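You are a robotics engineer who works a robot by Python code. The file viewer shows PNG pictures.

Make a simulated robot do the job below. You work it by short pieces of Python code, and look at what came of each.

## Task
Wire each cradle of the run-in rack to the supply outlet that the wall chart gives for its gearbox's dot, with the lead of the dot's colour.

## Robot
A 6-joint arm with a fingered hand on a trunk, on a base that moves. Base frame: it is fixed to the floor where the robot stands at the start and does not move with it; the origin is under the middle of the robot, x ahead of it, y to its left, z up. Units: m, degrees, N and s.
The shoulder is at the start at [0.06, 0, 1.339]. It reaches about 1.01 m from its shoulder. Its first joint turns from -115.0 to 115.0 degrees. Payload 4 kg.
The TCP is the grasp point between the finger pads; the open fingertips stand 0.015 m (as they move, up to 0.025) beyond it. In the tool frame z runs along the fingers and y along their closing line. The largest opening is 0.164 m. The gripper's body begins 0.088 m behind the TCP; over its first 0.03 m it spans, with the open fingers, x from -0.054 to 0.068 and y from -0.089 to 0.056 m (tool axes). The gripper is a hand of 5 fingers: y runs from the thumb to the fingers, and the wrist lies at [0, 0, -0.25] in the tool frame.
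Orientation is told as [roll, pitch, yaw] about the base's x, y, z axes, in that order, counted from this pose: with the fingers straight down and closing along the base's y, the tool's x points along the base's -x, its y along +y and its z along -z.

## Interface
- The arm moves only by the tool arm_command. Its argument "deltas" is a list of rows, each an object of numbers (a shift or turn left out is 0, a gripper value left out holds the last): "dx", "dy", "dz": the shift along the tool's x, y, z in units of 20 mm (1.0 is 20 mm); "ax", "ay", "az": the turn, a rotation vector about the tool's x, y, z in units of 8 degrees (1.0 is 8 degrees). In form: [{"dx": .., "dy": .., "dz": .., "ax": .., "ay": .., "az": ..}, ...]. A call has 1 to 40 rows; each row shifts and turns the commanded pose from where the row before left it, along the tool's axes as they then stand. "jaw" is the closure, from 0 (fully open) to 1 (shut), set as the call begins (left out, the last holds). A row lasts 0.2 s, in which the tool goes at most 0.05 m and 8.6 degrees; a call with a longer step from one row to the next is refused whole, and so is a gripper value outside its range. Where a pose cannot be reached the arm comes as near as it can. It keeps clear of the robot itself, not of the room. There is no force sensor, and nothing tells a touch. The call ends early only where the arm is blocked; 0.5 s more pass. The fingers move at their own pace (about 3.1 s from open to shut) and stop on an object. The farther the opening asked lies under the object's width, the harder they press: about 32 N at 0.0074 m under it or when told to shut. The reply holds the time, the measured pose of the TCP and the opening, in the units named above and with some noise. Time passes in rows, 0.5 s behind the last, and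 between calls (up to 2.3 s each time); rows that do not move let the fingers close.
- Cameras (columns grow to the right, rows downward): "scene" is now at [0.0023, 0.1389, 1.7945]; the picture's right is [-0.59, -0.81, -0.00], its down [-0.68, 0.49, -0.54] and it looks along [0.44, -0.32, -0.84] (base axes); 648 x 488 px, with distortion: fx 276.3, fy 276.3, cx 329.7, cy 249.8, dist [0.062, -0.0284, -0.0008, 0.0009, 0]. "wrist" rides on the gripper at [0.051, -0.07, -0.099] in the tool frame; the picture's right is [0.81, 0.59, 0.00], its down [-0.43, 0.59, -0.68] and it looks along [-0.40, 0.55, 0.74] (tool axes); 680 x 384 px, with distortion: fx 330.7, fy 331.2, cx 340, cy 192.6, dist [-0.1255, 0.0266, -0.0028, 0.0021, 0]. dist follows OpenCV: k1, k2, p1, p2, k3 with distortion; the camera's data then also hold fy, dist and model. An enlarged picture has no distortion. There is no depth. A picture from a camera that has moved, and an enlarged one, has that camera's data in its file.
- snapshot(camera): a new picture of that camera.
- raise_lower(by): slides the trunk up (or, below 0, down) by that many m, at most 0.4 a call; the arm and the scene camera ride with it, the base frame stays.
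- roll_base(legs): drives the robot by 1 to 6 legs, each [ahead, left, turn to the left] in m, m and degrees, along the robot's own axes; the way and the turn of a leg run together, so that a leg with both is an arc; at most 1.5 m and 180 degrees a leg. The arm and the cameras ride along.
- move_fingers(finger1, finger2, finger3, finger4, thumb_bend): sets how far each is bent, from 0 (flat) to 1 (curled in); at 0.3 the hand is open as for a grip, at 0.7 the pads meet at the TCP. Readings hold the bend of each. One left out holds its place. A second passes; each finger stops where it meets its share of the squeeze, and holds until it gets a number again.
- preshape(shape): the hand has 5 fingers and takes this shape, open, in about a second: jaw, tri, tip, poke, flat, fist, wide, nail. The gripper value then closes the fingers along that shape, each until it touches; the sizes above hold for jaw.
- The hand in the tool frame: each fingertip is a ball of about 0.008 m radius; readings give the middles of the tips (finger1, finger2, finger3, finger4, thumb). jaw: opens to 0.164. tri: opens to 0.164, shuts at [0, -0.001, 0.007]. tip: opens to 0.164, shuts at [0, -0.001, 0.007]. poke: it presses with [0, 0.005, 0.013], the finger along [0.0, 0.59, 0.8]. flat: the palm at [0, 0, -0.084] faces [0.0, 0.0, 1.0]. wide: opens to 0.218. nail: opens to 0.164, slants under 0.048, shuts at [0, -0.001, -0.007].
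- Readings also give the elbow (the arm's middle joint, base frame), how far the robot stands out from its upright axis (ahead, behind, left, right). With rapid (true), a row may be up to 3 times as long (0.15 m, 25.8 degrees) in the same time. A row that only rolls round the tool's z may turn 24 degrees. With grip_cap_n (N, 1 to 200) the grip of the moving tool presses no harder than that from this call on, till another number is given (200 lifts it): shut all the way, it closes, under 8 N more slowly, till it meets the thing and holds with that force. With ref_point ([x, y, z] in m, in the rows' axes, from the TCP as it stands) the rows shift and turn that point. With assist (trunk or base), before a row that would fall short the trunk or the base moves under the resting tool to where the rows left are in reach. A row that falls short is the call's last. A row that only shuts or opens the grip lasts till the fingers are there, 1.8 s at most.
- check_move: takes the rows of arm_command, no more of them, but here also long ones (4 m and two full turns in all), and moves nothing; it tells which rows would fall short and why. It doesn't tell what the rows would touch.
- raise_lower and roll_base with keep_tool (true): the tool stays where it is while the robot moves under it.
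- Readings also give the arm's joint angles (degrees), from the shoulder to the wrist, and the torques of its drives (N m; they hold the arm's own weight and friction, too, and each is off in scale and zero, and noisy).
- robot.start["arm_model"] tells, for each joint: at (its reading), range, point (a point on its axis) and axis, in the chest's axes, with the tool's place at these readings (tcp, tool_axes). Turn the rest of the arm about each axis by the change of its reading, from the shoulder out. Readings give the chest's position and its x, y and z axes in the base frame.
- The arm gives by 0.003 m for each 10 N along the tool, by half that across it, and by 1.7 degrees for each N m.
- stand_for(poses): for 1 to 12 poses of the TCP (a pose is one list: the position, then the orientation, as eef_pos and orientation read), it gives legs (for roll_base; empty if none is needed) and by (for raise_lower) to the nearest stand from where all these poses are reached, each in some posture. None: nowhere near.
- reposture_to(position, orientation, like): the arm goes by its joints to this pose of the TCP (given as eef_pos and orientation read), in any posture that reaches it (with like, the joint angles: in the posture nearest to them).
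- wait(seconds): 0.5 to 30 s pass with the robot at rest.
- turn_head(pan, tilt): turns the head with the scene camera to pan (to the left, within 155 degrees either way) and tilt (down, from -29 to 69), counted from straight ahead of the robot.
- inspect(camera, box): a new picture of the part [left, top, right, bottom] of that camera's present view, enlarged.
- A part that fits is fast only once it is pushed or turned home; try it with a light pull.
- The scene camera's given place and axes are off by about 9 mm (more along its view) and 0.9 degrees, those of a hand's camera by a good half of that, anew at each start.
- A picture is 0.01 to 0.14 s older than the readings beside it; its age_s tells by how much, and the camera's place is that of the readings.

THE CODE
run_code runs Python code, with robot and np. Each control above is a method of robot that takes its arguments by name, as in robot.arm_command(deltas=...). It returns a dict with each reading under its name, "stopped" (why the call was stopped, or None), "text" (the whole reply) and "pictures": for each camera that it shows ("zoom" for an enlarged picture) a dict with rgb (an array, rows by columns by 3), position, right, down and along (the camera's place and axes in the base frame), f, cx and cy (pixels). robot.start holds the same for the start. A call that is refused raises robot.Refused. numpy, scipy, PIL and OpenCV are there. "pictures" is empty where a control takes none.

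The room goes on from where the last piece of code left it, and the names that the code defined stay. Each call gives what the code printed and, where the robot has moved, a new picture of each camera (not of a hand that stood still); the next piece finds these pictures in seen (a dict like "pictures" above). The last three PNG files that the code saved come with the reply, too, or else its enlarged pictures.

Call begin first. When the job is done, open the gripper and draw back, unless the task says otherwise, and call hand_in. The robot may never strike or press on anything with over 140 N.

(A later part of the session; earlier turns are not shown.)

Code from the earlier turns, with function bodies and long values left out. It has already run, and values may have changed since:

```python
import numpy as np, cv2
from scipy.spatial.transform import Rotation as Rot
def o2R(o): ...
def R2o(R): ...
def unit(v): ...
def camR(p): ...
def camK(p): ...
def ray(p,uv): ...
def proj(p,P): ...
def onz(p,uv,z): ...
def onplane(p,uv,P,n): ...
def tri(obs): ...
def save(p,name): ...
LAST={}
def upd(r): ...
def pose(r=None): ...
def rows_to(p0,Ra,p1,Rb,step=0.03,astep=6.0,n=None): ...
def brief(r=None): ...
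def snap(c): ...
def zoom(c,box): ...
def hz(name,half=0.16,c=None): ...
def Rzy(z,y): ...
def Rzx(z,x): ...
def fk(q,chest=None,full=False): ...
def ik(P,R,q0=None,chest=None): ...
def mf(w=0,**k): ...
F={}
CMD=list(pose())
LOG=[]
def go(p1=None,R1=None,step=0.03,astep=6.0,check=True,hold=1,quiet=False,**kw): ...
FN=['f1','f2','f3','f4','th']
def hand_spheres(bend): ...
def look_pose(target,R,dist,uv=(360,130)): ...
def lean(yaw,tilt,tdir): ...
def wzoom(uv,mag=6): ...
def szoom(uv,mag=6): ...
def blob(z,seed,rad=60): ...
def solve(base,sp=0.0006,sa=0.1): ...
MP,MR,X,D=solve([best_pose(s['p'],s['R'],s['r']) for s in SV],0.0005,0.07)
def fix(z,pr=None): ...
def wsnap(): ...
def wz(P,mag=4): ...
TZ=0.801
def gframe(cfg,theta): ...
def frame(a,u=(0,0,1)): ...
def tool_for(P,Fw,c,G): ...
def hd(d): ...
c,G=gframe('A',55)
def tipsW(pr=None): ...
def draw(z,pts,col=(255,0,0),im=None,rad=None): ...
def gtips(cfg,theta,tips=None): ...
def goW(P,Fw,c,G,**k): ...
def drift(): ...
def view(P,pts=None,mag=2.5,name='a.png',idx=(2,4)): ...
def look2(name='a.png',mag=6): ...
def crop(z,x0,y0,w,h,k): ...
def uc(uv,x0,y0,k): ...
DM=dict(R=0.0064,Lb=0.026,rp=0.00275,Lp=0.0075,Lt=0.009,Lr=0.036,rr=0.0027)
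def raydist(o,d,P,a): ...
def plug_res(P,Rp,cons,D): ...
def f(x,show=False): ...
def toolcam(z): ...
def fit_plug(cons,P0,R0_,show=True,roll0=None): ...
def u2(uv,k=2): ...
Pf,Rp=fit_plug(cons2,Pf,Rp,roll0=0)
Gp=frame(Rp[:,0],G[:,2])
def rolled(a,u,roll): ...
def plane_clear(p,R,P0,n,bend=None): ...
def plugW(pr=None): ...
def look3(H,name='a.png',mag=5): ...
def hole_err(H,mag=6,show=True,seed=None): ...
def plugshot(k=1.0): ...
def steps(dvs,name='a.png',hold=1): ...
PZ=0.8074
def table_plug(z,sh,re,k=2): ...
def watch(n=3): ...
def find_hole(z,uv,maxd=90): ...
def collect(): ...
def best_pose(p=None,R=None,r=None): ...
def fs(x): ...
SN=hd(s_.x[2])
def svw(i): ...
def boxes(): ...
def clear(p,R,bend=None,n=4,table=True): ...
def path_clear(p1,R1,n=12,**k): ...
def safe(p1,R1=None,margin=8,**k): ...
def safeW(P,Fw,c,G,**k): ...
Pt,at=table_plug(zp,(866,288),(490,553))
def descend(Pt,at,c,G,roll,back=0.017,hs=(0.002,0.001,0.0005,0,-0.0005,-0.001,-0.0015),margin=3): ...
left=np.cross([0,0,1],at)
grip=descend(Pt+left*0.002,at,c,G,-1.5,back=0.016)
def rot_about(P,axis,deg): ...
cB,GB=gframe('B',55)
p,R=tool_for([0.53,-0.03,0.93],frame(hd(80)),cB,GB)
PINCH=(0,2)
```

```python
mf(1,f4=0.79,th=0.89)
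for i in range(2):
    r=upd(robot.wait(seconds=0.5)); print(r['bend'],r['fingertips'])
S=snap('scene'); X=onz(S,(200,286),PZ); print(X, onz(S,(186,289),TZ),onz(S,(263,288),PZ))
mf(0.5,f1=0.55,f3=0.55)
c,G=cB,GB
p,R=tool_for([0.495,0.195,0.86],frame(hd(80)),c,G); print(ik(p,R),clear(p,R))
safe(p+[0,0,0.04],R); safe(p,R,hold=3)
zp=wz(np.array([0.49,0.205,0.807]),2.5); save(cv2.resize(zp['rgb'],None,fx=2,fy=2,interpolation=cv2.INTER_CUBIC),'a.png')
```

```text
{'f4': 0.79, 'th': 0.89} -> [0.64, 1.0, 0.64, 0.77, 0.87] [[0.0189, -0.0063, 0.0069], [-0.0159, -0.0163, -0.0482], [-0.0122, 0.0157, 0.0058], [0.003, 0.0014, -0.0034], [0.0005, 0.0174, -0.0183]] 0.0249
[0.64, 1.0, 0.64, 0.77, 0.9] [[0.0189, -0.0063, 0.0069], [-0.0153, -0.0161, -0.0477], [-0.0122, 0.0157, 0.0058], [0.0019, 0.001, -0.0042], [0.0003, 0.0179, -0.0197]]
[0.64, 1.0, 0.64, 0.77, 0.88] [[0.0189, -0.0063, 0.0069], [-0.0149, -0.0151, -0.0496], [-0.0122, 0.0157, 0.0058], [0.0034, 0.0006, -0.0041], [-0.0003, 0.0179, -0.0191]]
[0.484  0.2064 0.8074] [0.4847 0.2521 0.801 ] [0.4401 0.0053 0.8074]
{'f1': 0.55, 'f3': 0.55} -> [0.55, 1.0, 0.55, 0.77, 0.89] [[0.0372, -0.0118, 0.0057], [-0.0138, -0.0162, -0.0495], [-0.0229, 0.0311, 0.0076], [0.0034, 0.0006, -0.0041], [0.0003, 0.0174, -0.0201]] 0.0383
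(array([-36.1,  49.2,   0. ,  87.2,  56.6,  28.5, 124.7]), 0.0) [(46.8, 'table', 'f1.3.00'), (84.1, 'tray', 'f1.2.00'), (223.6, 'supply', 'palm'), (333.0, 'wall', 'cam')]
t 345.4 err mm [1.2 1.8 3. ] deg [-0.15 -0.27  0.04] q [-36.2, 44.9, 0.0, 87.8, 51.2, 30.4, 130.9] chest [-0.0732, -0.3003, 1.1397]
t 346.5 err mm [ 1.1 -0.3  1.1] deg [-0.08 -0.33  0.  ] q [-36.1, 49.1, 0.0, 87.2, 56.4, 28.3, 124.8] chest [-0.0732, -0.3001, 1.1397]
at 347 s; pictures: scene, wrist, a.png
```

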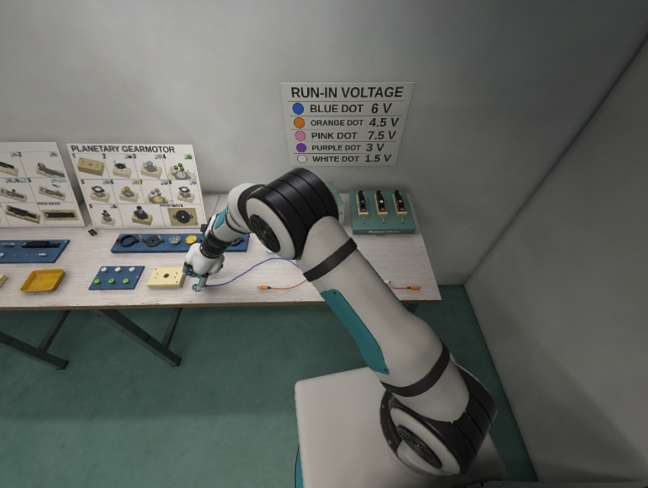

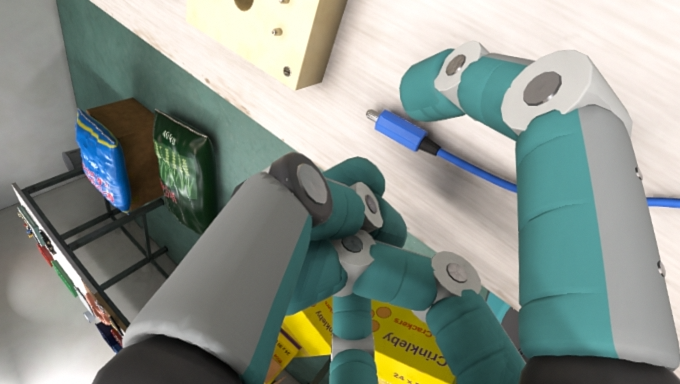

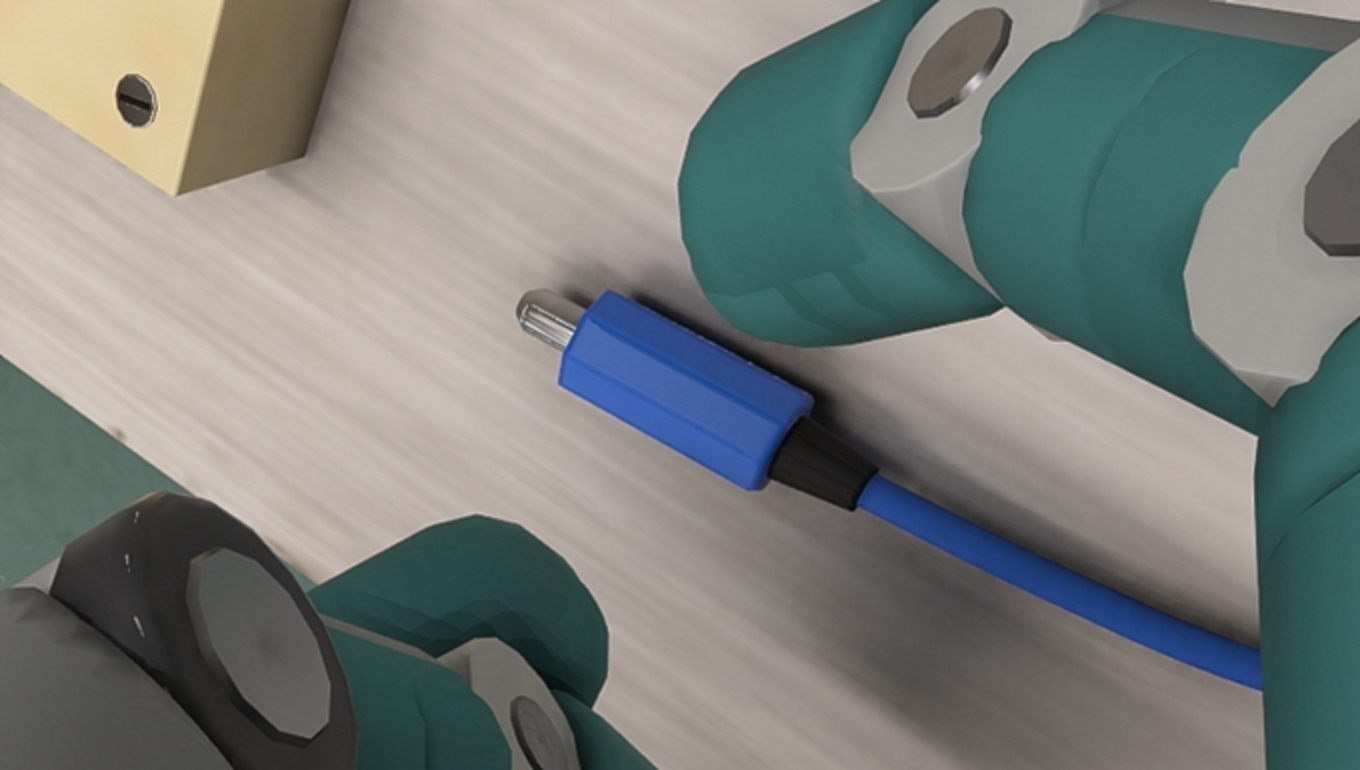

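```python
Pt,at=table_plug(zp,(537,311),(866,489))
mf(1.5,f4=1.0,th=1.0); mf(1,f1=0.64,f3=0.64)
grip=descend(Pt,at,c,G,0,back=0.016)
watch(2)
z,s=view(grip,[Pt+at*0.009,Pt-at*0.036],idx=PINCH)
```

```text
front [0.4937 0.2149 0.8074] heading 84.9 len 43.21097141412163 (43.7)
{'f4': 1.0, 'th': 1.0} -> [0.55, 1.0, 0.55, 0.81, 0.92] [[0.0372, -0.0118, 0.0057], [-0.0151, -0.0158, -0.0537], [-0.0229, 0.0311, 0.0076], [0.0084, 0.0058, -0.0101], [-0.0004, 0.0205, -0.027]] 0.044
{'f1': 0.64, 'f3': 0.64} -> [0.64, 1.0, 0.64, 0.81, 0.93] [[0.0194, -0.0053, 0.0072], [-0.0151, -0.0158, -0.0537], [-0.012, 0.0175, 0.0065], [0.0075, 0.0063, -0.0116], [-0.0005, 0.0215, -0.027]] 0.0324
[(77.6, 'tray', 'f1.1.00'), (201.6, 'supply', 'wrist'), (333.3, 'wall', 'cam'), (421.8, 'rack', 'wrist')]
t 352.5 err mm [ 0.5 -0.9  2.3] deg [ 0.13 -0.1  -0.09] q [-35.8, 54.4, 0.0, 84.0, 59.2, 30.4, 117.3] chest [-0.0731, -0.3001, 1.1397]
0.002 [-0.1 -0.3  1. ] [[0.0194, -0.0053, 0.0072], [-0.012, 0.0175, 0.0065]] [0.8093 0.8099] -25.46 -11.81
0.001 [-0.4 -0.5  1. ] [[0.0194, -0.0053, 0.0072], [-0.012, 0.0175, 0.0065]] [0.8083 0.8089] -26.09 -11.79
0.0005 [-0.3 -0.5  1.7] [[0.0194, -0.0053, 0.0072], [-0.012, 0.0175, 0.0065]] [0.8078 0.8084] -26.48 -10.72
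0 [ 1.  -1.1  1.8] [[0.0194, -0.0053, 0.0072], [-0.012, 0.0175, 0.0065]] [0.8073 0.8079] -25.65 -11.57
-0.0005 [ 0.9 -1.1  2.2] [[0.0194, -0.0053, 0.0072], [-0.012, 0.0175, 0.0065]] [0.8068 0.8074] -26.12 -11.28
-0.001 [ 0.1 -0.4  2.5] [[0.0194, -0.0053, 0.0072], [-0.0103, 0.015, 0.007]] [0.8063 0.8071] -25.46 -10.61
touch
    [0.64, 1.0, 0.63, 0.82, 0.93] [[0.0193, -0.0054, 0.0061], [-0.0135, 0.018, 0.006]] [ 0.2 -0.2  2.2] -25.5 -10.13
    [0.63, 1.0, 0.64, 0.82, 0.9] [[0.0196, -0.0069, 0.0069], [-0.0125, 0.0147, 0.007]] [-0.  -0.2  2.5] -25.28 -10.42
at 359 s; pictures: scene, wrist, a.png
```

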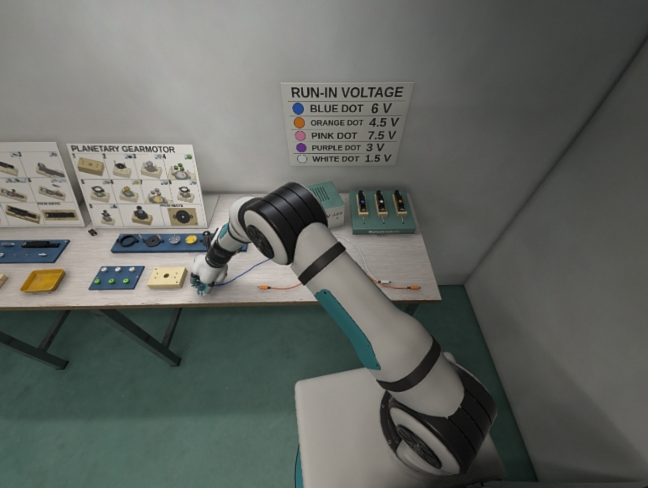

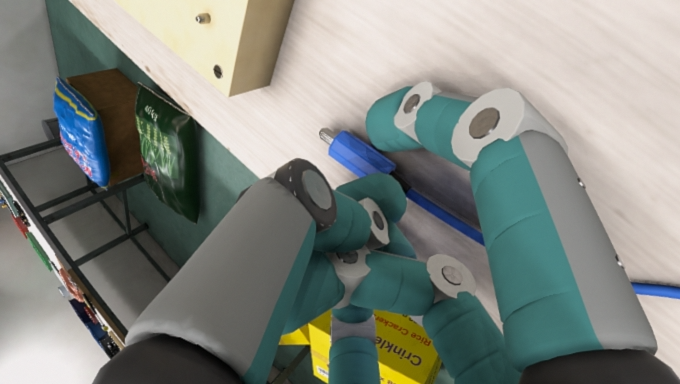

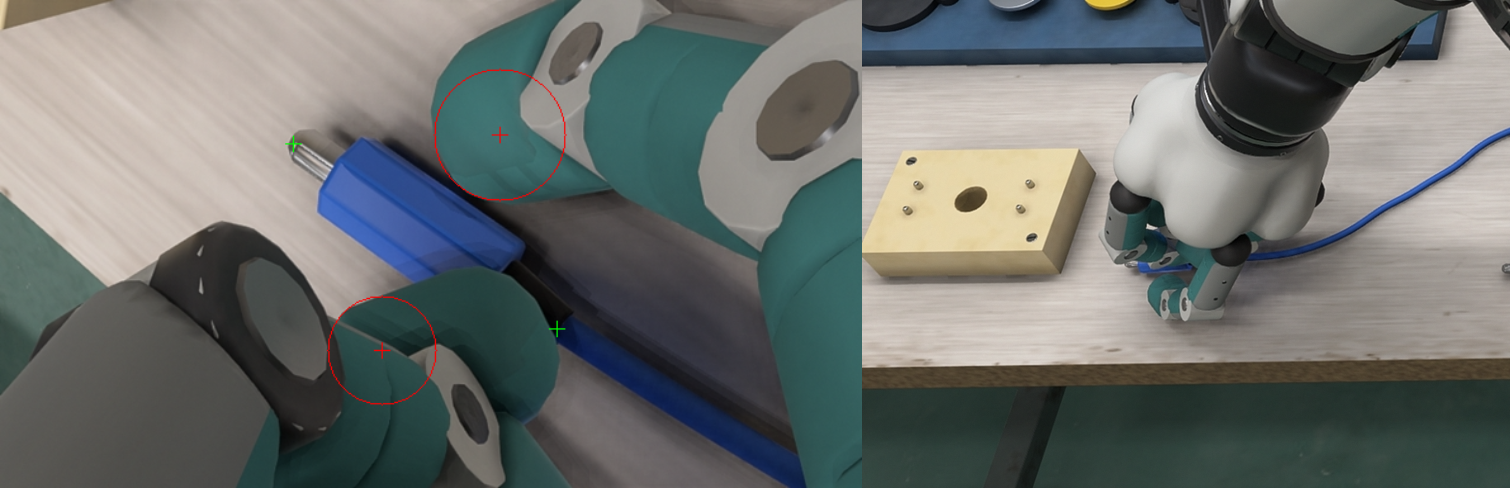

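```python
go(CMD[0]+[0,0,0.0004],hold=1,quiet=True)
mf(0,f1=0.70,f3=0.70); watch(2); print(tipsW()[[0,2]])
z1=wz(grip,4)
go(CMD[0]+[0,0,0.012],step=0.003,hold=3); watch(2)
z=wz(grip+[0,0,0.012],4)
save(np.hstack([draw(z1,tipsW()[[0,2]]-[0,0,0.012],rad=0.008),draw(z,tipsW()[[0,2]],rad=0.008)]),'a.png')
```

```text
{'f1': 0.7, 'f3': 0.7} -> [0.7, 1.0, 0.65, 0.81, 0.92] [[0.0068, -0.0029, 0.0068], [-0.0146, -0.0158, -0.0541], [-0.0113, 0.0129, 0.0092], [0.0072, 0.0073, -0.0112], [0.0009, 0.0218, -0.0292]] 0.0292
    [0.7, 1.0, 0.65, 0.81, 0.92] [[0.0067, -0.0019, 0.0072], [-0.0118, 0.0127, 0.0095]] [-0.1 -0.2  2.3] -23.66 -9.53
    [0.7, 1.0, 0.65, 0.82, 0.91] [[0.0067, -0.0019, 0.0072], [-0.0118, 0.0127, 0.0095]] [-0.1 -0.2  2.3] -23.58 -9.55
[[0.4985 0.1997 0.8115]
 [0.4751 0.2023 0.8091]]
t 363.6 err mm [1.5 0.5 0.9] deg [ 0.13 -0.1  -0.09] q [-35.8, 54.4, 0.0, 84.0, 59.4, 30.3, 117.1] chest [-0.0731, -0.3, 1.1397]
    [0.7, 1.0, 0.64, 0.82, 0.92] [[0.0085, 0.0009, 0.0071], [-0.012, 0.013, 0.009]] [1.5 0.6 0.9] -25.45 -11.71
    [0.7, 1.0, 0.64, 0.82, 0.91] [[0.0085, 0.0009, 0.0071], [-0.012, 0.013, 0.009]] [1.5 0.6 0.9] -26.02 -11.62
at 365 s; pictures: scene, wrist, a.png
```

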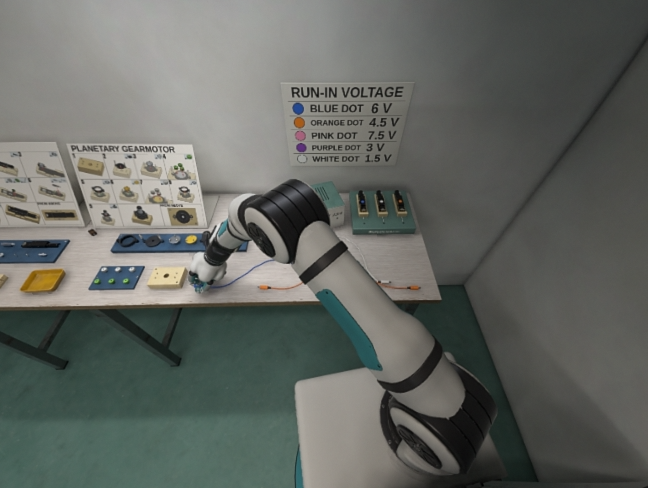

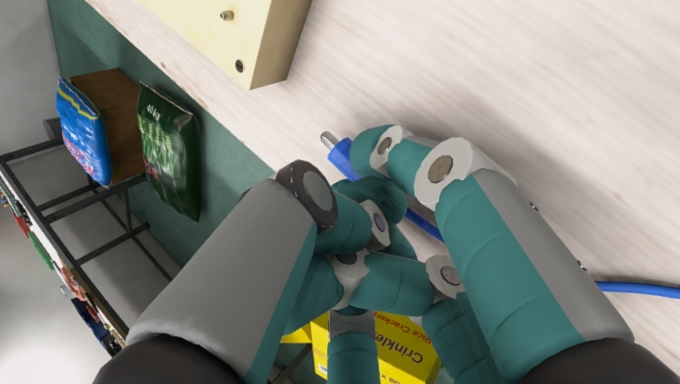

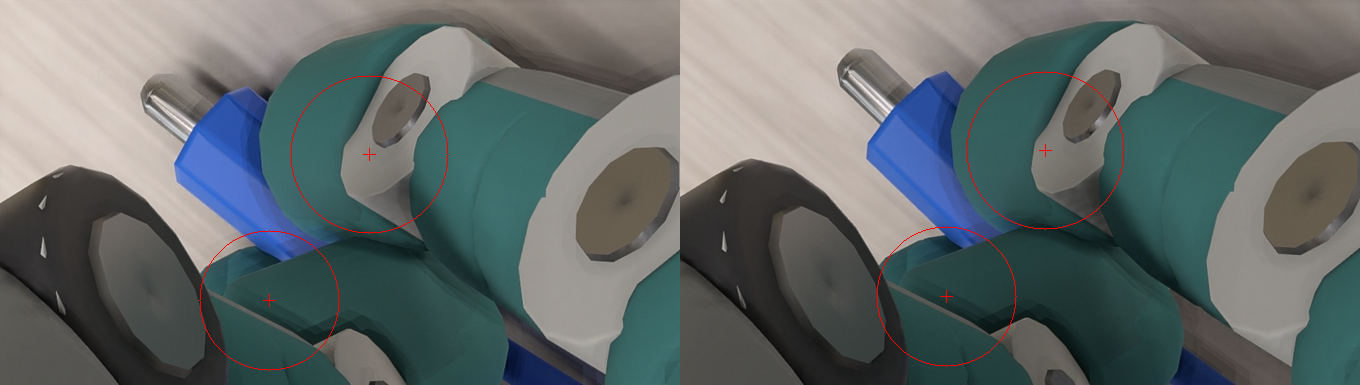

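```python
go(CMD[0]+[0,0,0.035],step=0.006,hold=3); watch(1)
def nose_shot(name='a.png',P=None,k=3):
    zc=toolcam(snap('wrist')); P=c+G[:,0]*0.018-G[:,2]*0.002 if P is None else P
    z=toolcam(wzoom(proj(zc,P),6)); im=z['rgb'][:384,140:540]
    save(cv2.resize(im,None,fx=k,fy=k,interpolation=cv2.INTER_CUBIC),name); return z
def u3(uv): return uc(uv,140,0,3)
ZH=nose_shot()
```

```text
t 366.5 err mm [0.1 0.9 0.7] deg [ 0.13 -0.1  -0.09] q [-35.8, 50.6, 0.0, 85.2, 55.6, 31.8, 121.5] chest [-0.0731, -0.3, 1.1397]
    [0.7, 1.0, 0.64, 0.82, 0.93] [[0.0085, 0.0009, 0.0071], [-0.012, 0.013, 0.009]] [0.1 0.9 0.7] -26.14 -11.74
at 367 s; pictures: scene, wrist, a.png
```

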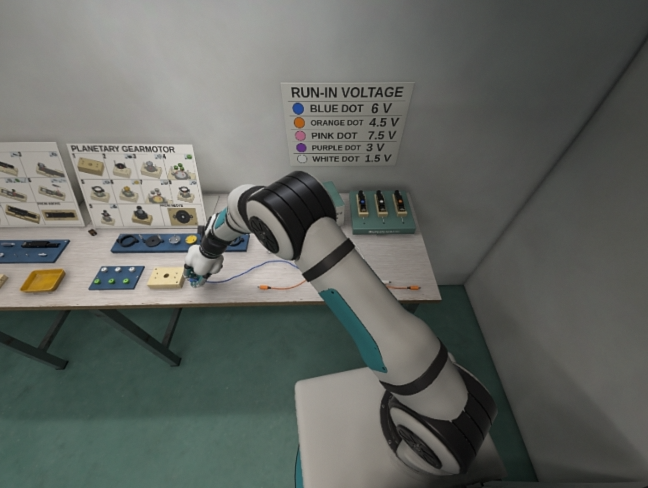

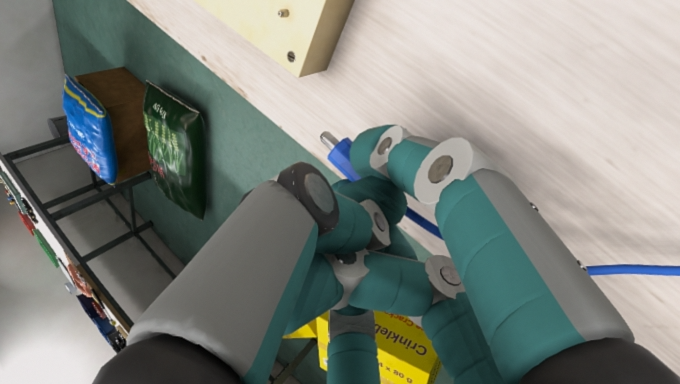

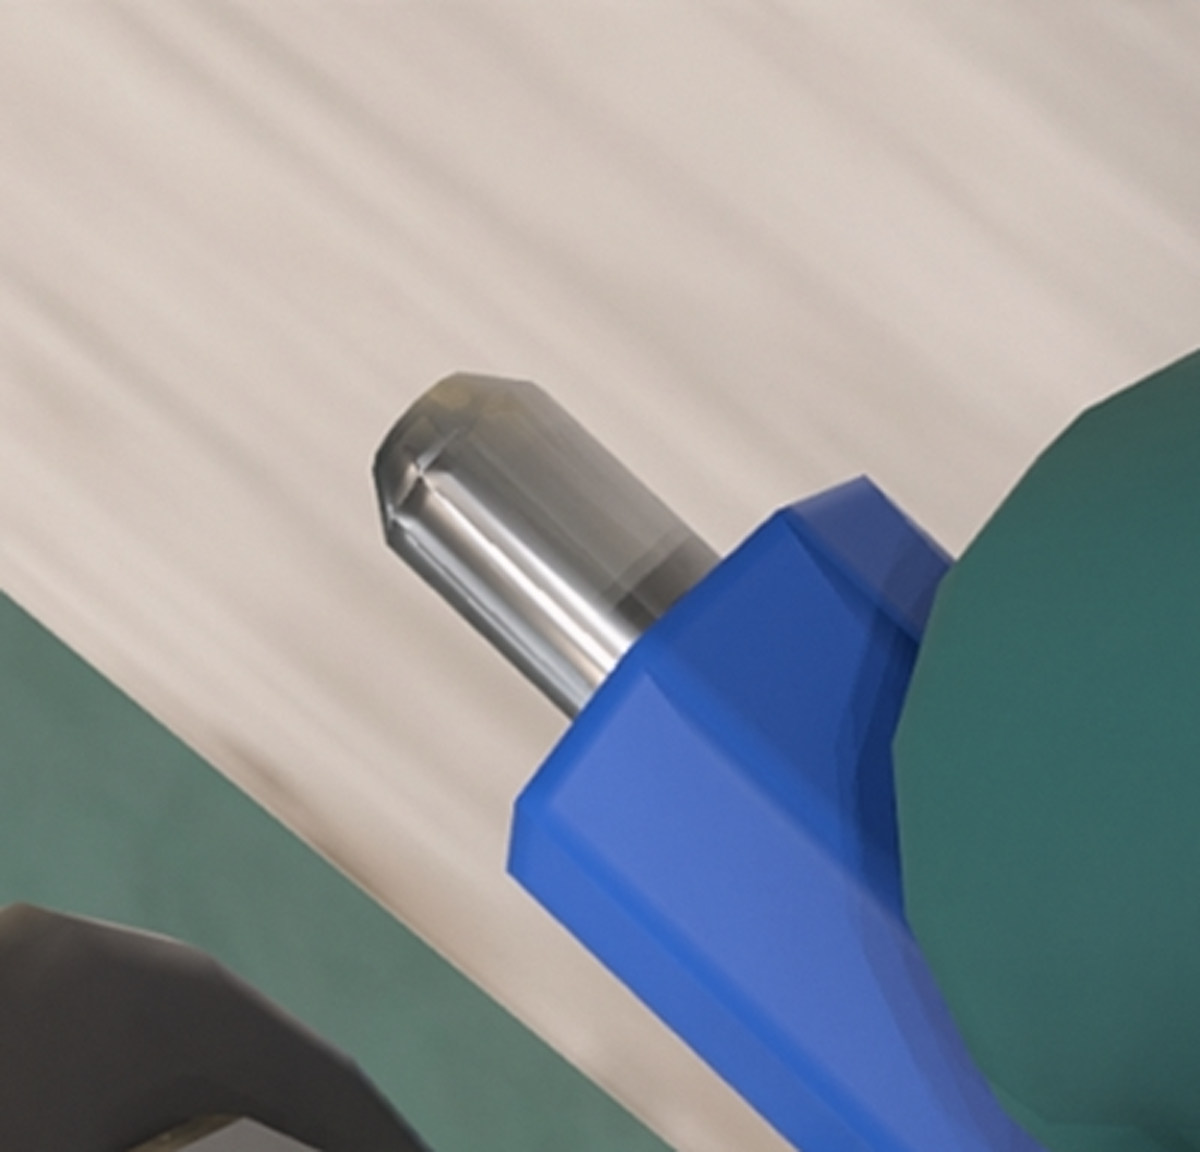

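```python
def fit_nose(z,V,sh,pin,edges,extra=[]):
    global Pf,Rp,Gp
    cons=[(z,'v',u3(uv),k) for k,uv in V.items()]+[(z,'sh',u3(uv)) for uv in sh]+[(z,'pin',u3(uv)) for uv in pin]+[(z,'e',u3(uv),k) for k,uv in edges.items()]+extra
    Pf,Rp=fit_plug(cons,c+G[:,0]*0.018,G); Gp=frame(Rp[:,0],G[:,2])
    print('in grasp frame: front',((Pf-c)@G*1000).round(1),'axis',Rp[:,0]@G)
    T=np.array(LAST['fingertips'])
    for i in (0,2,3):
        v=T[i]-Pf; print('  ',FN[i],'along',round(v@Rp[:,0]*1000,1),'perp',(v@Gp*1000)[1:].round(1),round(np.linalg.norm(np.cross(v,Rp[:,0]))*1000,1))
fit_nose(ZH,{0:(506,871),1:(515,802),2:(633,642),3:(781,507),4:(865,474)},[(387,543),(532,382)],[(573,720),(722,556)],{0:(798,1150),4:(956,558)})
for roll in (-50,-35,-20,0,20,35):
    p,R=tool_for(F['s6'],rolled(SN,[0,0,1],roll),Pf,Gp)
    print(roll,ik(p,R),'cam',p+R@MP-F['s6'],clear(p,R,n=2))
```

```text
front [-0.0055 -0.0039  0.0191] axis [-0.3348 -0.7647  0.5505] rms 0.48 sd mm [0.11 0.15 0.27] deg [0.2 0.3 0.2]
in grasp frame: front [15.9  2.1 -3.7] axis [ 0.9838 -0.1786  0.0168]
   f1 along -15.0 perp [-11.3   3.1] 11.7
   f3 along -16.3 perp [12.5  2.9] 12.9
   f4 along -30.8 perp [-8.4 15.4] 17.6
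-50 (array([-18.5,  48.7,   0. ,  99.6,  84.9, -41. , 103.2]), 0.0) cam [-0.0342  0.0245  0.1373] [(3.8, 'supply', 'th.1.00'), (34.4, 'table', 'f3.2.00')]
-35 (array([-13.4,  44. ,   0. , 102.3,  87.3, -25.8, 104.7]), 0.0) cam [-0.0287 -0.0116  0.1402] [(4.2, 'supply', 'f1.3.00'), (39.7, 'table', 'f3.3.00')]
-20 (array([ -7.5,  41.4,   0. , 103.3,  95.6, -10.1,  99.9]), 0.0) cam [-0.0233 -0.0473  0.1335] [(4.2, 'supply', 'f1.3.00'), (43.2, 'table', 'f3.3.00')]
0 (array([  0.7,  41.8,   0. , 101.8,  71.5,  11.7, 128.6]), 0.0) cam [-0.0169 -0.0898  0.1107] [(3.8, 'supply', 'th.1.00'), (48.0, 'table', 'f3.3.00')]
20 (array([  8.3,  46.5,   0. ,  97.5,  79.5,  32.3, 126. ]), 0.0) cam [-0.012  -0.1221  0.0745] [(3.8, 'supply', 'th.1.00'), (35.2, 'rack', 'f1.1.00')]
35 (array([ 12.8,  52.3,   0. ,  92.6,  82. ,  46.9, 128.7]), 0.0) cam [-0.0097 -0.1372  0.0412] [(3.8, 'supply', 'th.1.00'), (10.3, 'gearrL', 'cam')]
at 367 s; pictures: none, as the robot has not moved
```

```python
H=F['s6']; Fw=rolled(SN,[0,0,1],15)
safeW([0.52,0.0,0.89],rolled(hd(55),[0,0,1],5),Pf,Gp,step=0.015,astep=4)
safeW(H-SN*0.08+[0,0,0.03],Fw,Pf,Gp,step=0.015,astep=4)
safeW(H-SN*0.027,Fw,Pf,Gp,step=0.008,hold=3)
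watch(1)
def look3(H,name='a.png',mag=5,ks=(0,1,2,3,4)):
    P,Rw=plugW(); tipp=P+Rw[:,0]*0.009
    z=wz((P+H)/2,mag); im=draw(z,[H],(0,255,0))
    vs=[P+Rw@np.array([0,DM['R']*np.cos(f),DM['R']*np.sin(f)]) for f in np.radians(45*np.array(ks))]
    im=draw(z,vs+[tipp],(255,0,0),im)
    a,b=proj(z,P),proj(z,P+Rw[:,0]*0.03); cv2.line(im,tuple(int(v) for v in a),tuple(int(v) for v in b),(255,255,0),1)
    save(cv2.resize(im,None,fx=2,fy=2,interpolation=cv2.INTER_CUBIC),name); return z
z=look3(H)
```

```text
t 370.5 err mm [-0.4 -2.7  2.2] deg [-0.07 -0.12 -0.12] q [-16.5, 34.6, 0.0, 108.1, 63.9, 32.1, 114.5] chest [-0.0743, -0.3, 1.1407]
t 374.8 err mm [-0.  -0.6  2.3] deg [ 0.02 -0.03 -0.02] q [8.9, 33.0, 0.0, 115.3, 85.5, 27.9, 115.4] chest [-0.0749, -0.3007, 1.1405]
t 377.6 err mm [ 0.1 -0.1  1.6] deg [ 0.02 -0.03 -0.02] q [7.1, 41.9, 0.0, 104.4, 83.0, 27.1, 119.9] chest [-0.0746, -0.3007, 1.1405]
    [0.7, 1.0, 0.68, 0.82, 0.94] [[0.0072, -0.0023, 0.0078], [-0.0067, 0.0091, 0.0065]] [-0.  -0.2  1.6] -22.02 -10.05
at 379 s; pictures: scene, wrist, a.png
```

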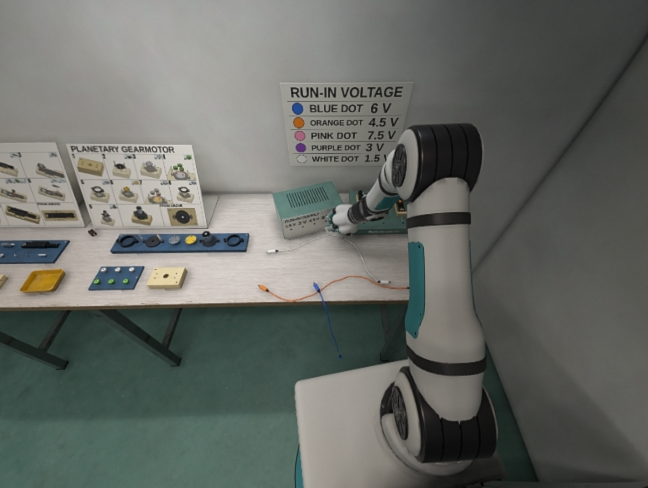

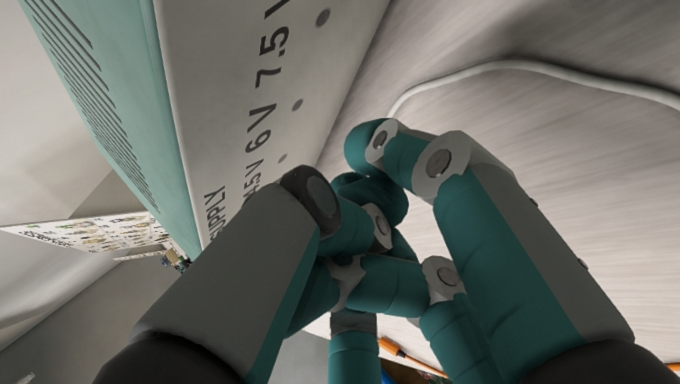

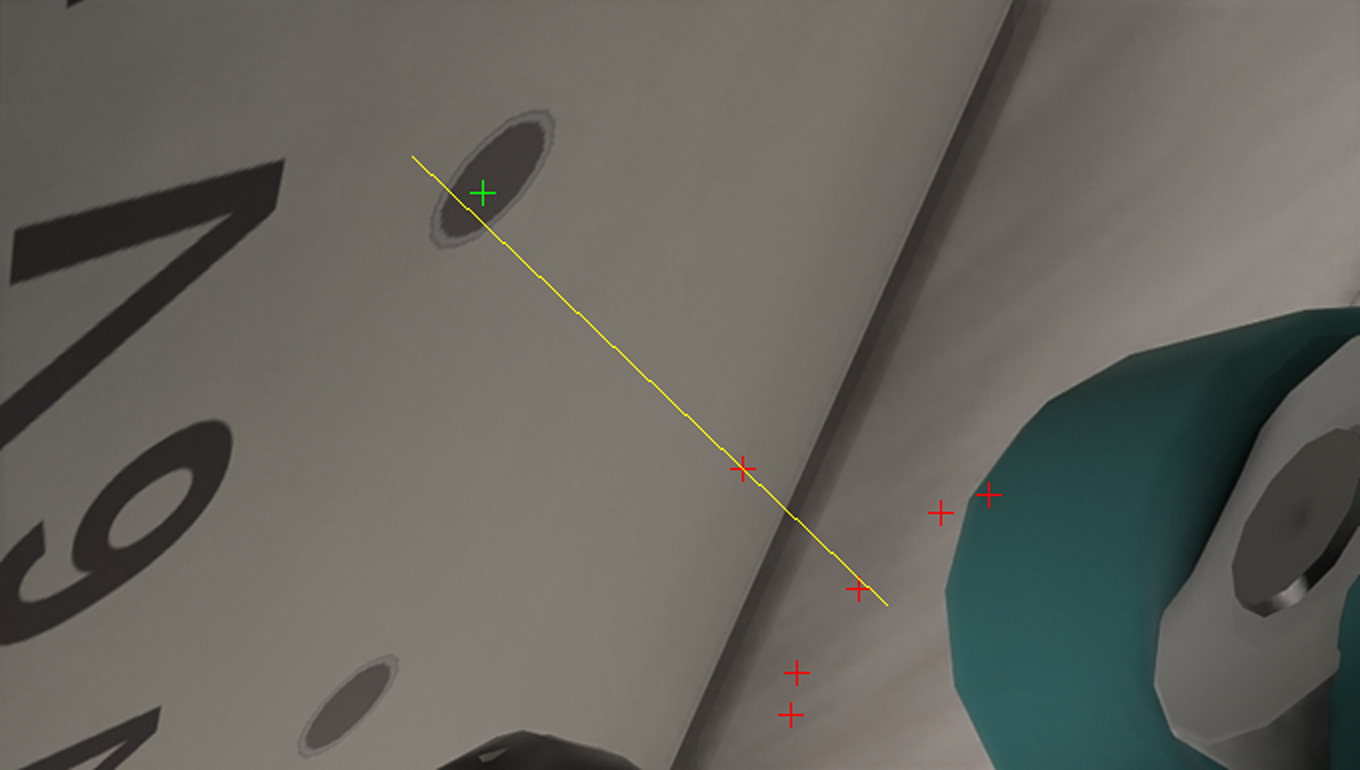

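```python
s1=zoom('scene',[250,250,400,370]); s2=zoom('scene',[290,268,350,313])
print([ (l[2]['time_s'],l[2]['fingertips'][0],l[2]['fingertips'][2]) for l in LOG[-4:]])
```

```text
[(366.5, [0.0085, 0.0009, 0.0071], [-0.012, 0.013, 0.009]), (370.5, [0.0085, 0.0009, 0.0071], [-0.012, 0.013, 0.009]), (374.8, [0.0072, -0.0023, 0.0078], [-0.0067, 0.0091, 0.0065]), (377.6, [0.0072, -0.0023, 0.0078], [-0.0067, 0.0091, 0.0065])]
at 382 s; pictures: 690_zoom.png, 691_zoom.png
```

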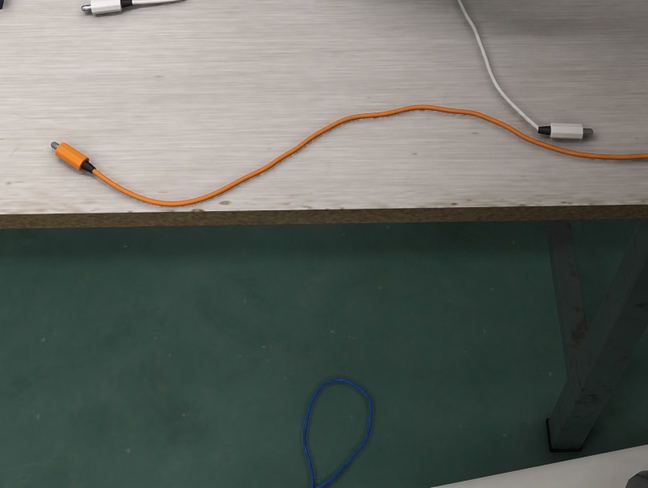

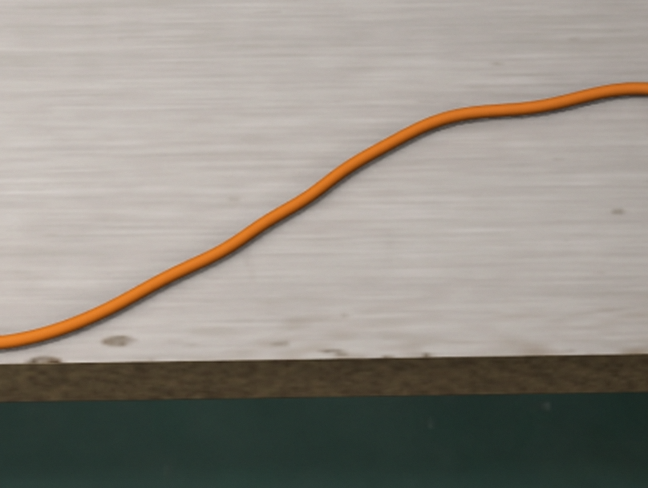

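```python
safe(CMD[0]-SN*0.07+[0,0,0.06])
S=snap('scene')
for uv in [(328,339),(323,368),(336,345)]: print(onz(S,uv,0.0))
print('leg',onz(S,(382,360),0),onz(S,(176,364),0))
s1=zoom('scene',[280,320,400,410])
```

```text
t 383.6 err mm [-3.  -1.3  3.1] deg [ 0.02 -0.03 -0.02] q [9.6, 27.2, 0.0, 119.2, 81.2, 28.5, 119.5] chest [-0.0749, -0.3007, 1.1405]
[ 0.529  -0.2237  0.    ]
[ 0.3769 -0.1696  0.    ]
[ 0.4868 -0.2632  0.    ]
leg [ 0.3624 -0.4999  0.    ] [0.5436 0.6181 0.    ]
at 384 s; pictures: scene, wrist, 695_zoom.png
```

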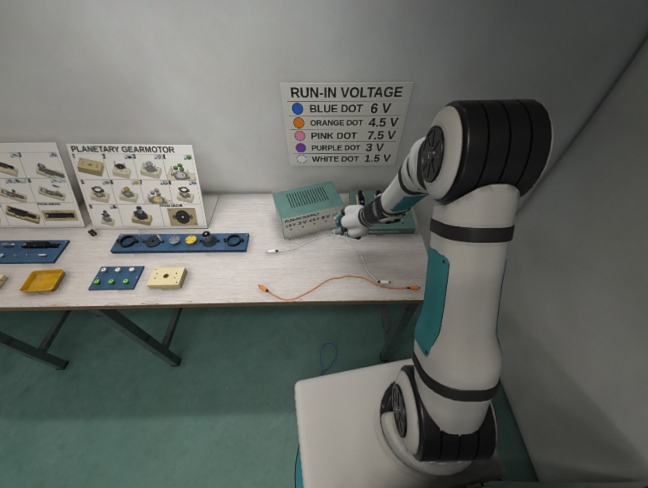

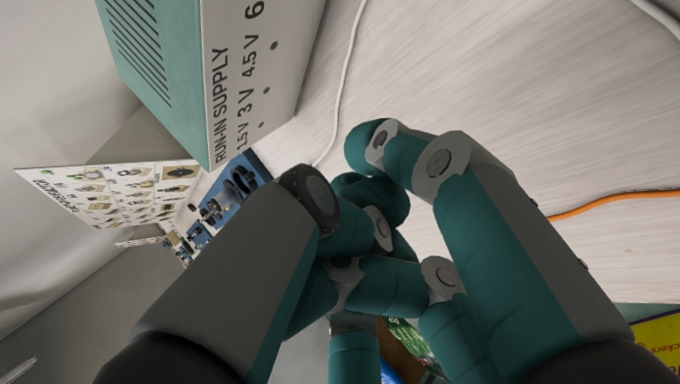

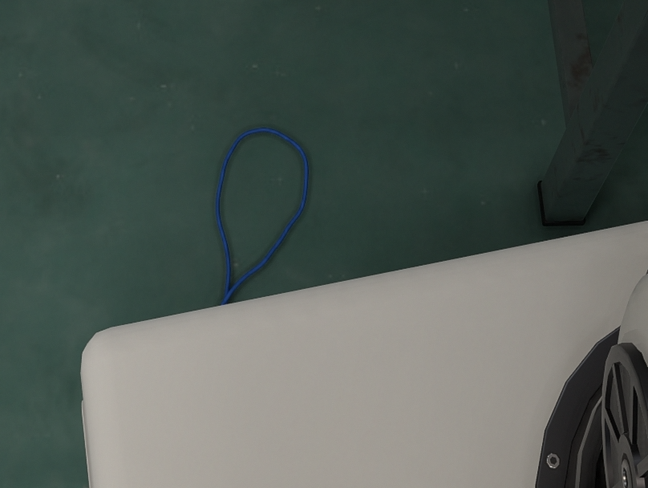

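```python
safeW([0.52,-0.12,0.95],frame(hd(60)),c,G)
def watchall(n=4):
    for i in range(n):
        r=upd(robot.wait(seconds=0.5)); print('   ',r['bend'],r['fingertips'])
print('cap 32'); watchall(3)
mf(0,f1=0.55,f3=0.55)
upd(robot.arm_command(deltas=[{}],grip_cap_n=10)); print('cap 10',LAST['shape']); watchall(4)
mf(1,f4=1.0,th=1.0); watchall(4)
```

```text
t 385.7 err mm [-1.  -1.1  3.5] deg [-0.1  -0.24 -0.4 ] q [-6.9, 22.7, 0.0, 116.9, 59.9, 31.7, 113.1] chest [-0.0752, -0.3003, 1.1405]
cap 32
    [0.7, 1.0, 0.68, 0.82, 0.94] [[0.0072, -0.0023, 0.0078], [-0.0156, -0.017, -0.0574], [-0.0067, 0.0091, 0.0065], [0.0091, 0.0077, -0.0126], [0.0004, 0.023, -0.031]]
    [0.7, 1.0, 0.68, 0.82, 0.95] [[0.0072, -0.0023, 0.0078], [-0.0156, -0.017, -0.0574], [-0.0067, 0.0091, 0.0065], [0.0091, 0.0077, -0.0126], [0.0005, 0.0237, -0.0319]]
    [0.7, 1.0, 0.68, 0.82, 0.95] [[0.0072, -0.0023, 0.0078], [-0.0166, -0.017, -0.0577], [-0.0067, 0.0091, 0.0065], [0.0091, 0.0077, -0.0126], [0.0005, 0.0237, -0.0319]]
{'f1': 0.55, 'f3': 0.55} -> [0.59, 1.0, 0.56, 0.83, 0.94] [[0.0283, -0.0085, 0.0061], [-0.016, -0.0177, -0.0582], [-0.0222, 0.03, 0.0059], [0.0091, 0.0077, -0.0126], [0.0005, 0.0237, -0.0319]] 0.043
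cap 10 fingers
    [0.55, 1.0, 0.55, 0.82, 0.94] [[0.0369, -0.0127, 0.0068], [-0.0155, -0.0169, -0.0597], [-0.0234, 0.0309, 0.0074], [0.0096, 0.0071, -0.011], [-0.0011, 0.0229, -0.0305]]
    [0.55, 1.0, 0.55, 0.82, 0.94] [[0.0369, -0.0127, 0.0068], [-0.0161, -0.0172, -0.0594], [-0.0234, 0.0309, 0.0074], [0.01, 0.006, -0.0127], [0.0002, 0.0233, -0.0299]]
    [0.55, 1.0, 0.55, 0.82, 0.94] [[0.0369, -0.0127, 0.0068], [-0.0154, -0.0165, -0.058], [-0.0234, 0.0309, 0.0074], [0.0091, 0.006, -0.0108], [-0.0001, 0.0246, -0.0316]]
    [0.55, 1.0, 0.55, 0.82, 0.94] [[0.0369, -0.0127, 0.0068], [-0.0145, -0.0168, -0.0598], [-0.0234, 0.0309, 0.0074], [0.0091, 0.006, -0.0108], [0.0002, 0.0238, -0.0319]]
{'f4': 1.0, 'th': 1.0} -> [0.55, 1.0, 0.55, 0.82, 0.95] [[0.0369, -0.0127, 0.0068], [-0.0149, -0.0172, -0.0616], [-0.0234, 0.0309, 0.0074], [0.0099, 0.0051, -0.0119], [0.0002, 0.0238, -0.0319]] 0.0489
    [0.55, 1.0, 0.55, 0.82, 0.95] [[0.0369, -0.0127, 0.0068], [-0.0149, -0.0172, -0.0616], [-0.0234, 0.0309, 0.0074], [0.0099, 0.0051, -0.0119], [0.0002, 0.0238, -0.0319]]
    [0.55, 1.0, 0.55, 0.82, 0.94] [[0.0369, -0.0127, 0.0068], [-0.0149, -0.0172, -0.0616], [-0.0234, 0.0309, 0.0074], [0.0099, 0.0051, -0.0119], [0.0002, 0.0238, -0.0319]]
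    [0.55, 1.0, 0.55, 0.82, 0.96] [[0.0369, -0.0127, 0.0068], [-0.0149, -0.0172, -0.0616], [-0.0234, 0.0309, 0.0074], [0.0099, 0.0051, -0.0119], [0.0003, 0.0235, -0.0326]]
    [0.55, 1.0, 0.55, 0.82, 0.94] [[0.0369, -0.0127, 0.0068], [-0.0152, -0.0167, -0.0616], [-0.0234, 0.0309, 0.0074], [0.0099, 0.0051, -0.0119], [0.0004, 0.0243, -0.0325]]
at 395 s; pictures: scene, wrist
```

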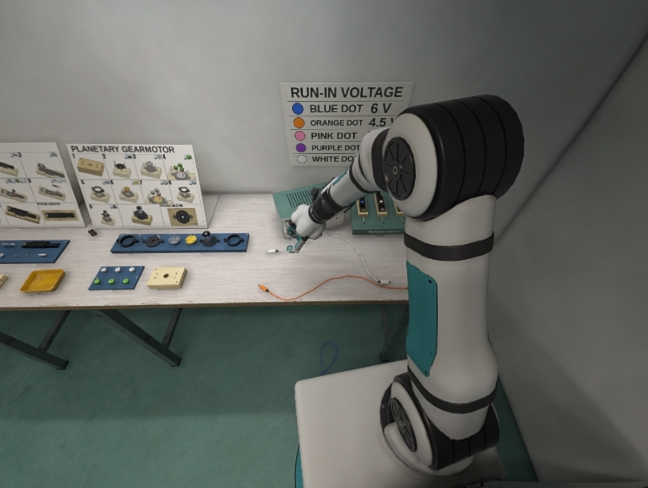

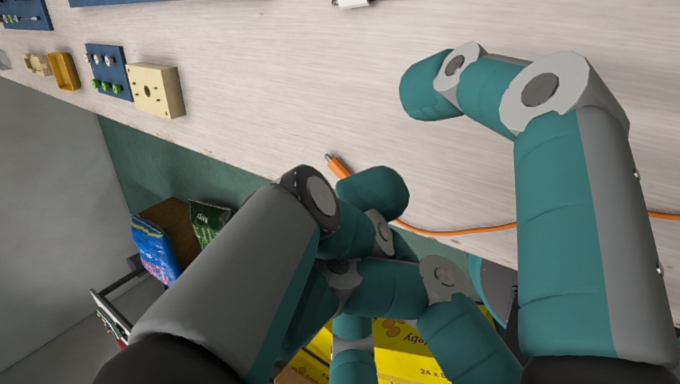

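```python
safe(CMD[0]+[0,0,0.03])
mf(0,f1=0.45,f3=0.45); mf(1,f4=0.5); mf(2.5,th=0.0); mf(1.5,f4=1.0); watchall(3)
mf(0,f1=0.55,f3=0.55)
for h in (120,190):
    safeW([0.53,-0.04,0.93],frame(hd(h)),c,G,astep=7)
p,R=tool_for([0.585,-0.04,0.855],frame(hd(262)),c,G); print(ik(p,R),clear(p,R))
safeW([0.56,-0.03,0.91],frame(hd(262)),c,G,astep=7)
safe(p,R,hold=3)
zp=wz(np.array([0.593,-0.04,0.807]),2.5); save(cv2.resize(zp['rgb'],None,fx=2,fy=2,interpolation=cv2.INTER_CUBIC),'a.png')
```

```text
t 396.5 err mm [-0.3 -2.   4.6] deg [-0.06 -0.11  0.04] q [-6.8, 19.5, 0.0, 116.1, 54.6, 34.2, 119.1] chest [-0.0752, -0.3002, 1.1405]
{'f1': 0.45, 'f3': 0.45} -> [0.47, 1.0, 0.47, 0.82, 0.96] [[0.0534, -0.0176, 0.0068], [-0.0152, -0.0167, -0.0616], [-0.0327, 0.0448, 0.0079], [0.0099, 0.0051, -0.0119], [-0.0003, 0.0244, -0.0325]] 0.0635
{'f4': 0.5} -> [0.45, 1.0, 0.45, 0.71, 0.95] [[0.0559, -0.0182, 0.0058], [-0.0152, -0.0167, -0.0616], [-0.0354, 0.049, 0.0062], [-0.011, -0.0031, 0.0007], [0.0, 0.0238, -0.0315]] 0.0648
{'th': 0.0} -> [0.45, 1.0, 0.45, 0.5, 0.33] [[0.0559, -0.0182, 0.0058], [-0.0128, -0.0173, -0.0472], [-0.0354, 0.049, 0.0062], [-0.0457, -0.0151, 0.0058], [0.0004, -0.0783, 0.0107]] 0.0675
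{'f4': 1.0} -> [0.45, 1.0, 0.45, 0.76, 0.08] [[0.0559, -0.0182, 0.0058], [-0.0128, -0.0173, -0.0472], [-0.0354, 0.049, 0.0062], [-0.0056, -0.0024, -0.0095], [-0.0007, -0.1247, -0.0177]] 0.1088
    [0.45, 1.0, 0.45, 0.81, 0.08] [[0.0559, -0.0182, 0.0058], [-0.0128, -0.0173, -0.0472], [-0.0354, 0.049, 0.0062], [-0.0001, 0.0003, -0.0157], [0.0006, -0.1254, -0.0169]]
    [0.45, 1.0, 0.45, 0.84, 0.07] [[0.0559, -0.0182, 0.0058], [-0.012, -0.0177, -0.0478], [-0.0354, 0.049, 0.0062], [0.0045, 0.0015, -0.0209], [-0.0002, -0.1256, -0.0189]]
    [0.45, 1.0, 0.45, 0.85, 0.04] [[0.0559, -0.0182, 0.0058], [-0.0113, -0.017, -0.0487], [-0.0354, 0.049, 0.0062], [0.0052, 0.0008, -0.0222], [-0.0002, -0.1256, -0.0189]]
{'f1': 0.55, 'f3': 0.55} -> [0.52, 1.0, 0.53, 0.85, 0.07] [[0.0419, -0.0132, 0.0071], [-0.013, -0.0163, -0.0487], [-0.0245, 0.035, 0.0071], [0.0064, 0.0012, -0.0225], [-0.0002, -0.1256, -0.0189]] 0.1074
t 412.1 err mm [ 0.4 -0.3  2.3] deg [-0.12  0.1  -0.3 ] q [-12.5, 46.0, 0.0, 80.3, 35.7, 69.4, 91.1] chest [-0.0741, -0.3011, 1.1406]
Traceback (most recent call last):
  File "code63", line 6, in <module>
    safeW([0.53,-0.04,0.93],frame(hd(h)),c,G,astep=7)
    ~~~~~^^^^^^^^^^^^^^^^^^^^^^^^^^^^^^^^^^^^^^^^^^^^
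  File "code49", line 13, in safeW
    def safeW(P,Fw,c,G,**k): return safe(*tool_for(P,Fw,c,G),**k)
                                    ~~~~^^^^^^^^^^^^^^^^^^^^^^^^^
  File "code49", line 12, in safe
    return go(p1,R1,**k)
RuntimeError: CHECK: would fall short: row 4, 5, 6, 7, 8, 9, 10, 11 (row 4: joint 5 at its end (1 is at the shoulder); short by 0.002 m and 7.0 degrees; no clear posture reaches the last pose from here; it does with the base 0.1 m ahead and 0.0 to the left and the trunk moved by 0.15; it does with the tool turned by [23.0, -14.0, -14.0] degrees about the base axes; with assist the robot looks for a place from which the rows are in reach)
fingertips at the last pose, as now bent (base frame): [[0.53, -0.003, 0.929], [0.54, -0.039, 0.993], [0.542, -0.076, 0.929], [0.546, -0.034, 0.957], [0.445, 0.02, 1.014]]
at 412 s; pictures: scene, wrist
```

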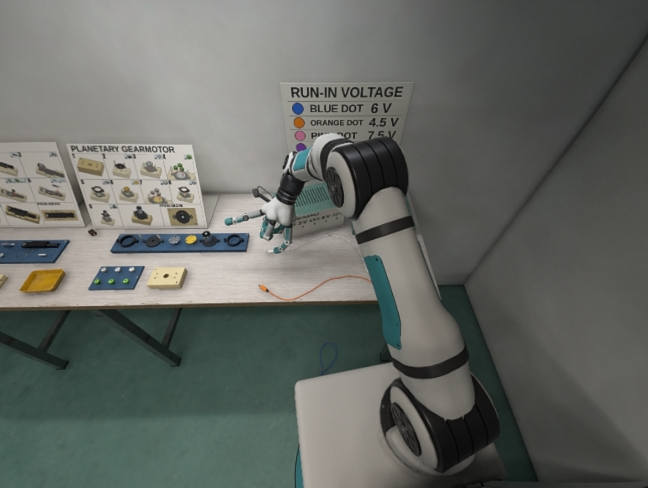

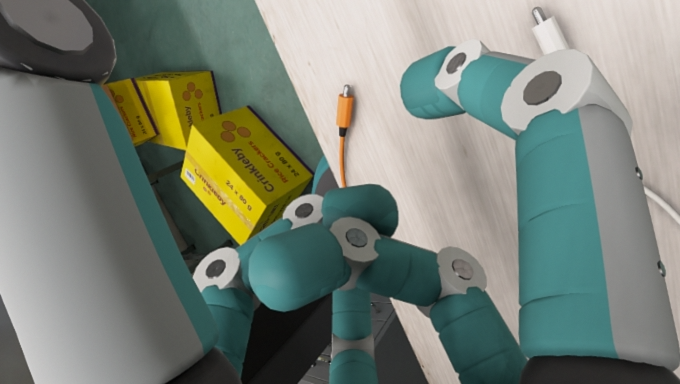

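```python
c9,G9=gframe('B',90)
safeW([0.52,-0.04,0.93],frame(hd(130)),c9,G9,astep=7)
safeW([0.52,-0.04,0.93],frame(hd(262)),c9,G9,astep=8)
p,R=tool_for([0.585,-0.04,0.855],frame(hd(262)),c,G); print(ik(p,R),clear(p,R))
safeW([0.56,-0.03,0.91],frame(hd(262)),c,G,astep=7)
safe(p,R,hold=3); watchall(1)
zp=wz(np.array([0.593,-0.04,0.807]),2.5); save(cv2.resize(zp['rgb'],None,fx=2,fy=2,interpolation=cv2.INTER_CUBIC),'a.png')
```

```text
t 414.0 err mm [ 0.2 -1.1  3.6] deg [ 0.1   0.01 -0.2 ] q [-26.3, 36.9, 0.0, 89.3, 0.1, 53.6, 112.5] chest [-0.0744, -0.3006, 1.1406]
t 418.1 err mm [ 0.  -0.6  2.5] deg [-0.14 -0.43 -0.3 ] q [-25.7, 36.6, 0.0, 89.8, -0.3, 53.2, -19.8] chest [-0.0745, -0.3006, 1.1406]
(array([-32.9,  67.7,   0. ,  51.5, -26.1,  81. ,  -5.3]), 5.16) [(41.8, 'table', 'f1.3.00'), (46.2, 'supply', 'f3.3.00'), (50.4, 'tray', 'f2.1.00'), (247.1, 'wall', 'f3.1.00')]
Traceback (most recent call last):
  File "code64", line 6, in <module>
    safeW([0.56,-0.03,0.91],frame(hd(262)),c,G,astep=7)
    ~~~~~^^^^^^^^^^^^^^^^^^^^^^^^^^^^^^^^^^^^^^^^^^^^^^
  File "code49", line 13, in safeW
    def safeW(P,Fw,c,G,**k): return safe(*tool_for(P,Fw,c,G),**k)
                                    ~~~~^^^^^^^^^^^^^^^^^^^^^^^^^
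  File "code49", line 12, in safe
    return go(p1,R1,**k)
RuntimeError: CHECK: would fall short: row 5 (row 5: joint 5 at its end (1 is at the shoulder); short by 0.009 m and 7.0 degrees; no clear posture reaches the last pose from here; it does with the base 0.1 m ahead and 0.0 to the left; it does with the tool turned by [15.0, 0.0, -1.0] degrees about the base axes; with assist the robot looks for a place from which the rows are in reach)
fingertips at the last pose, as now bent (base frame): [[0.524, -0.018, 0.909], [0.561, -0.02, 0.974], [0.597, -0.029, 0.91], [0.558, -0.012, 0.937], [0.476, -0.091, 0.995]]
at 418 s; pictures: scene, wrist
```

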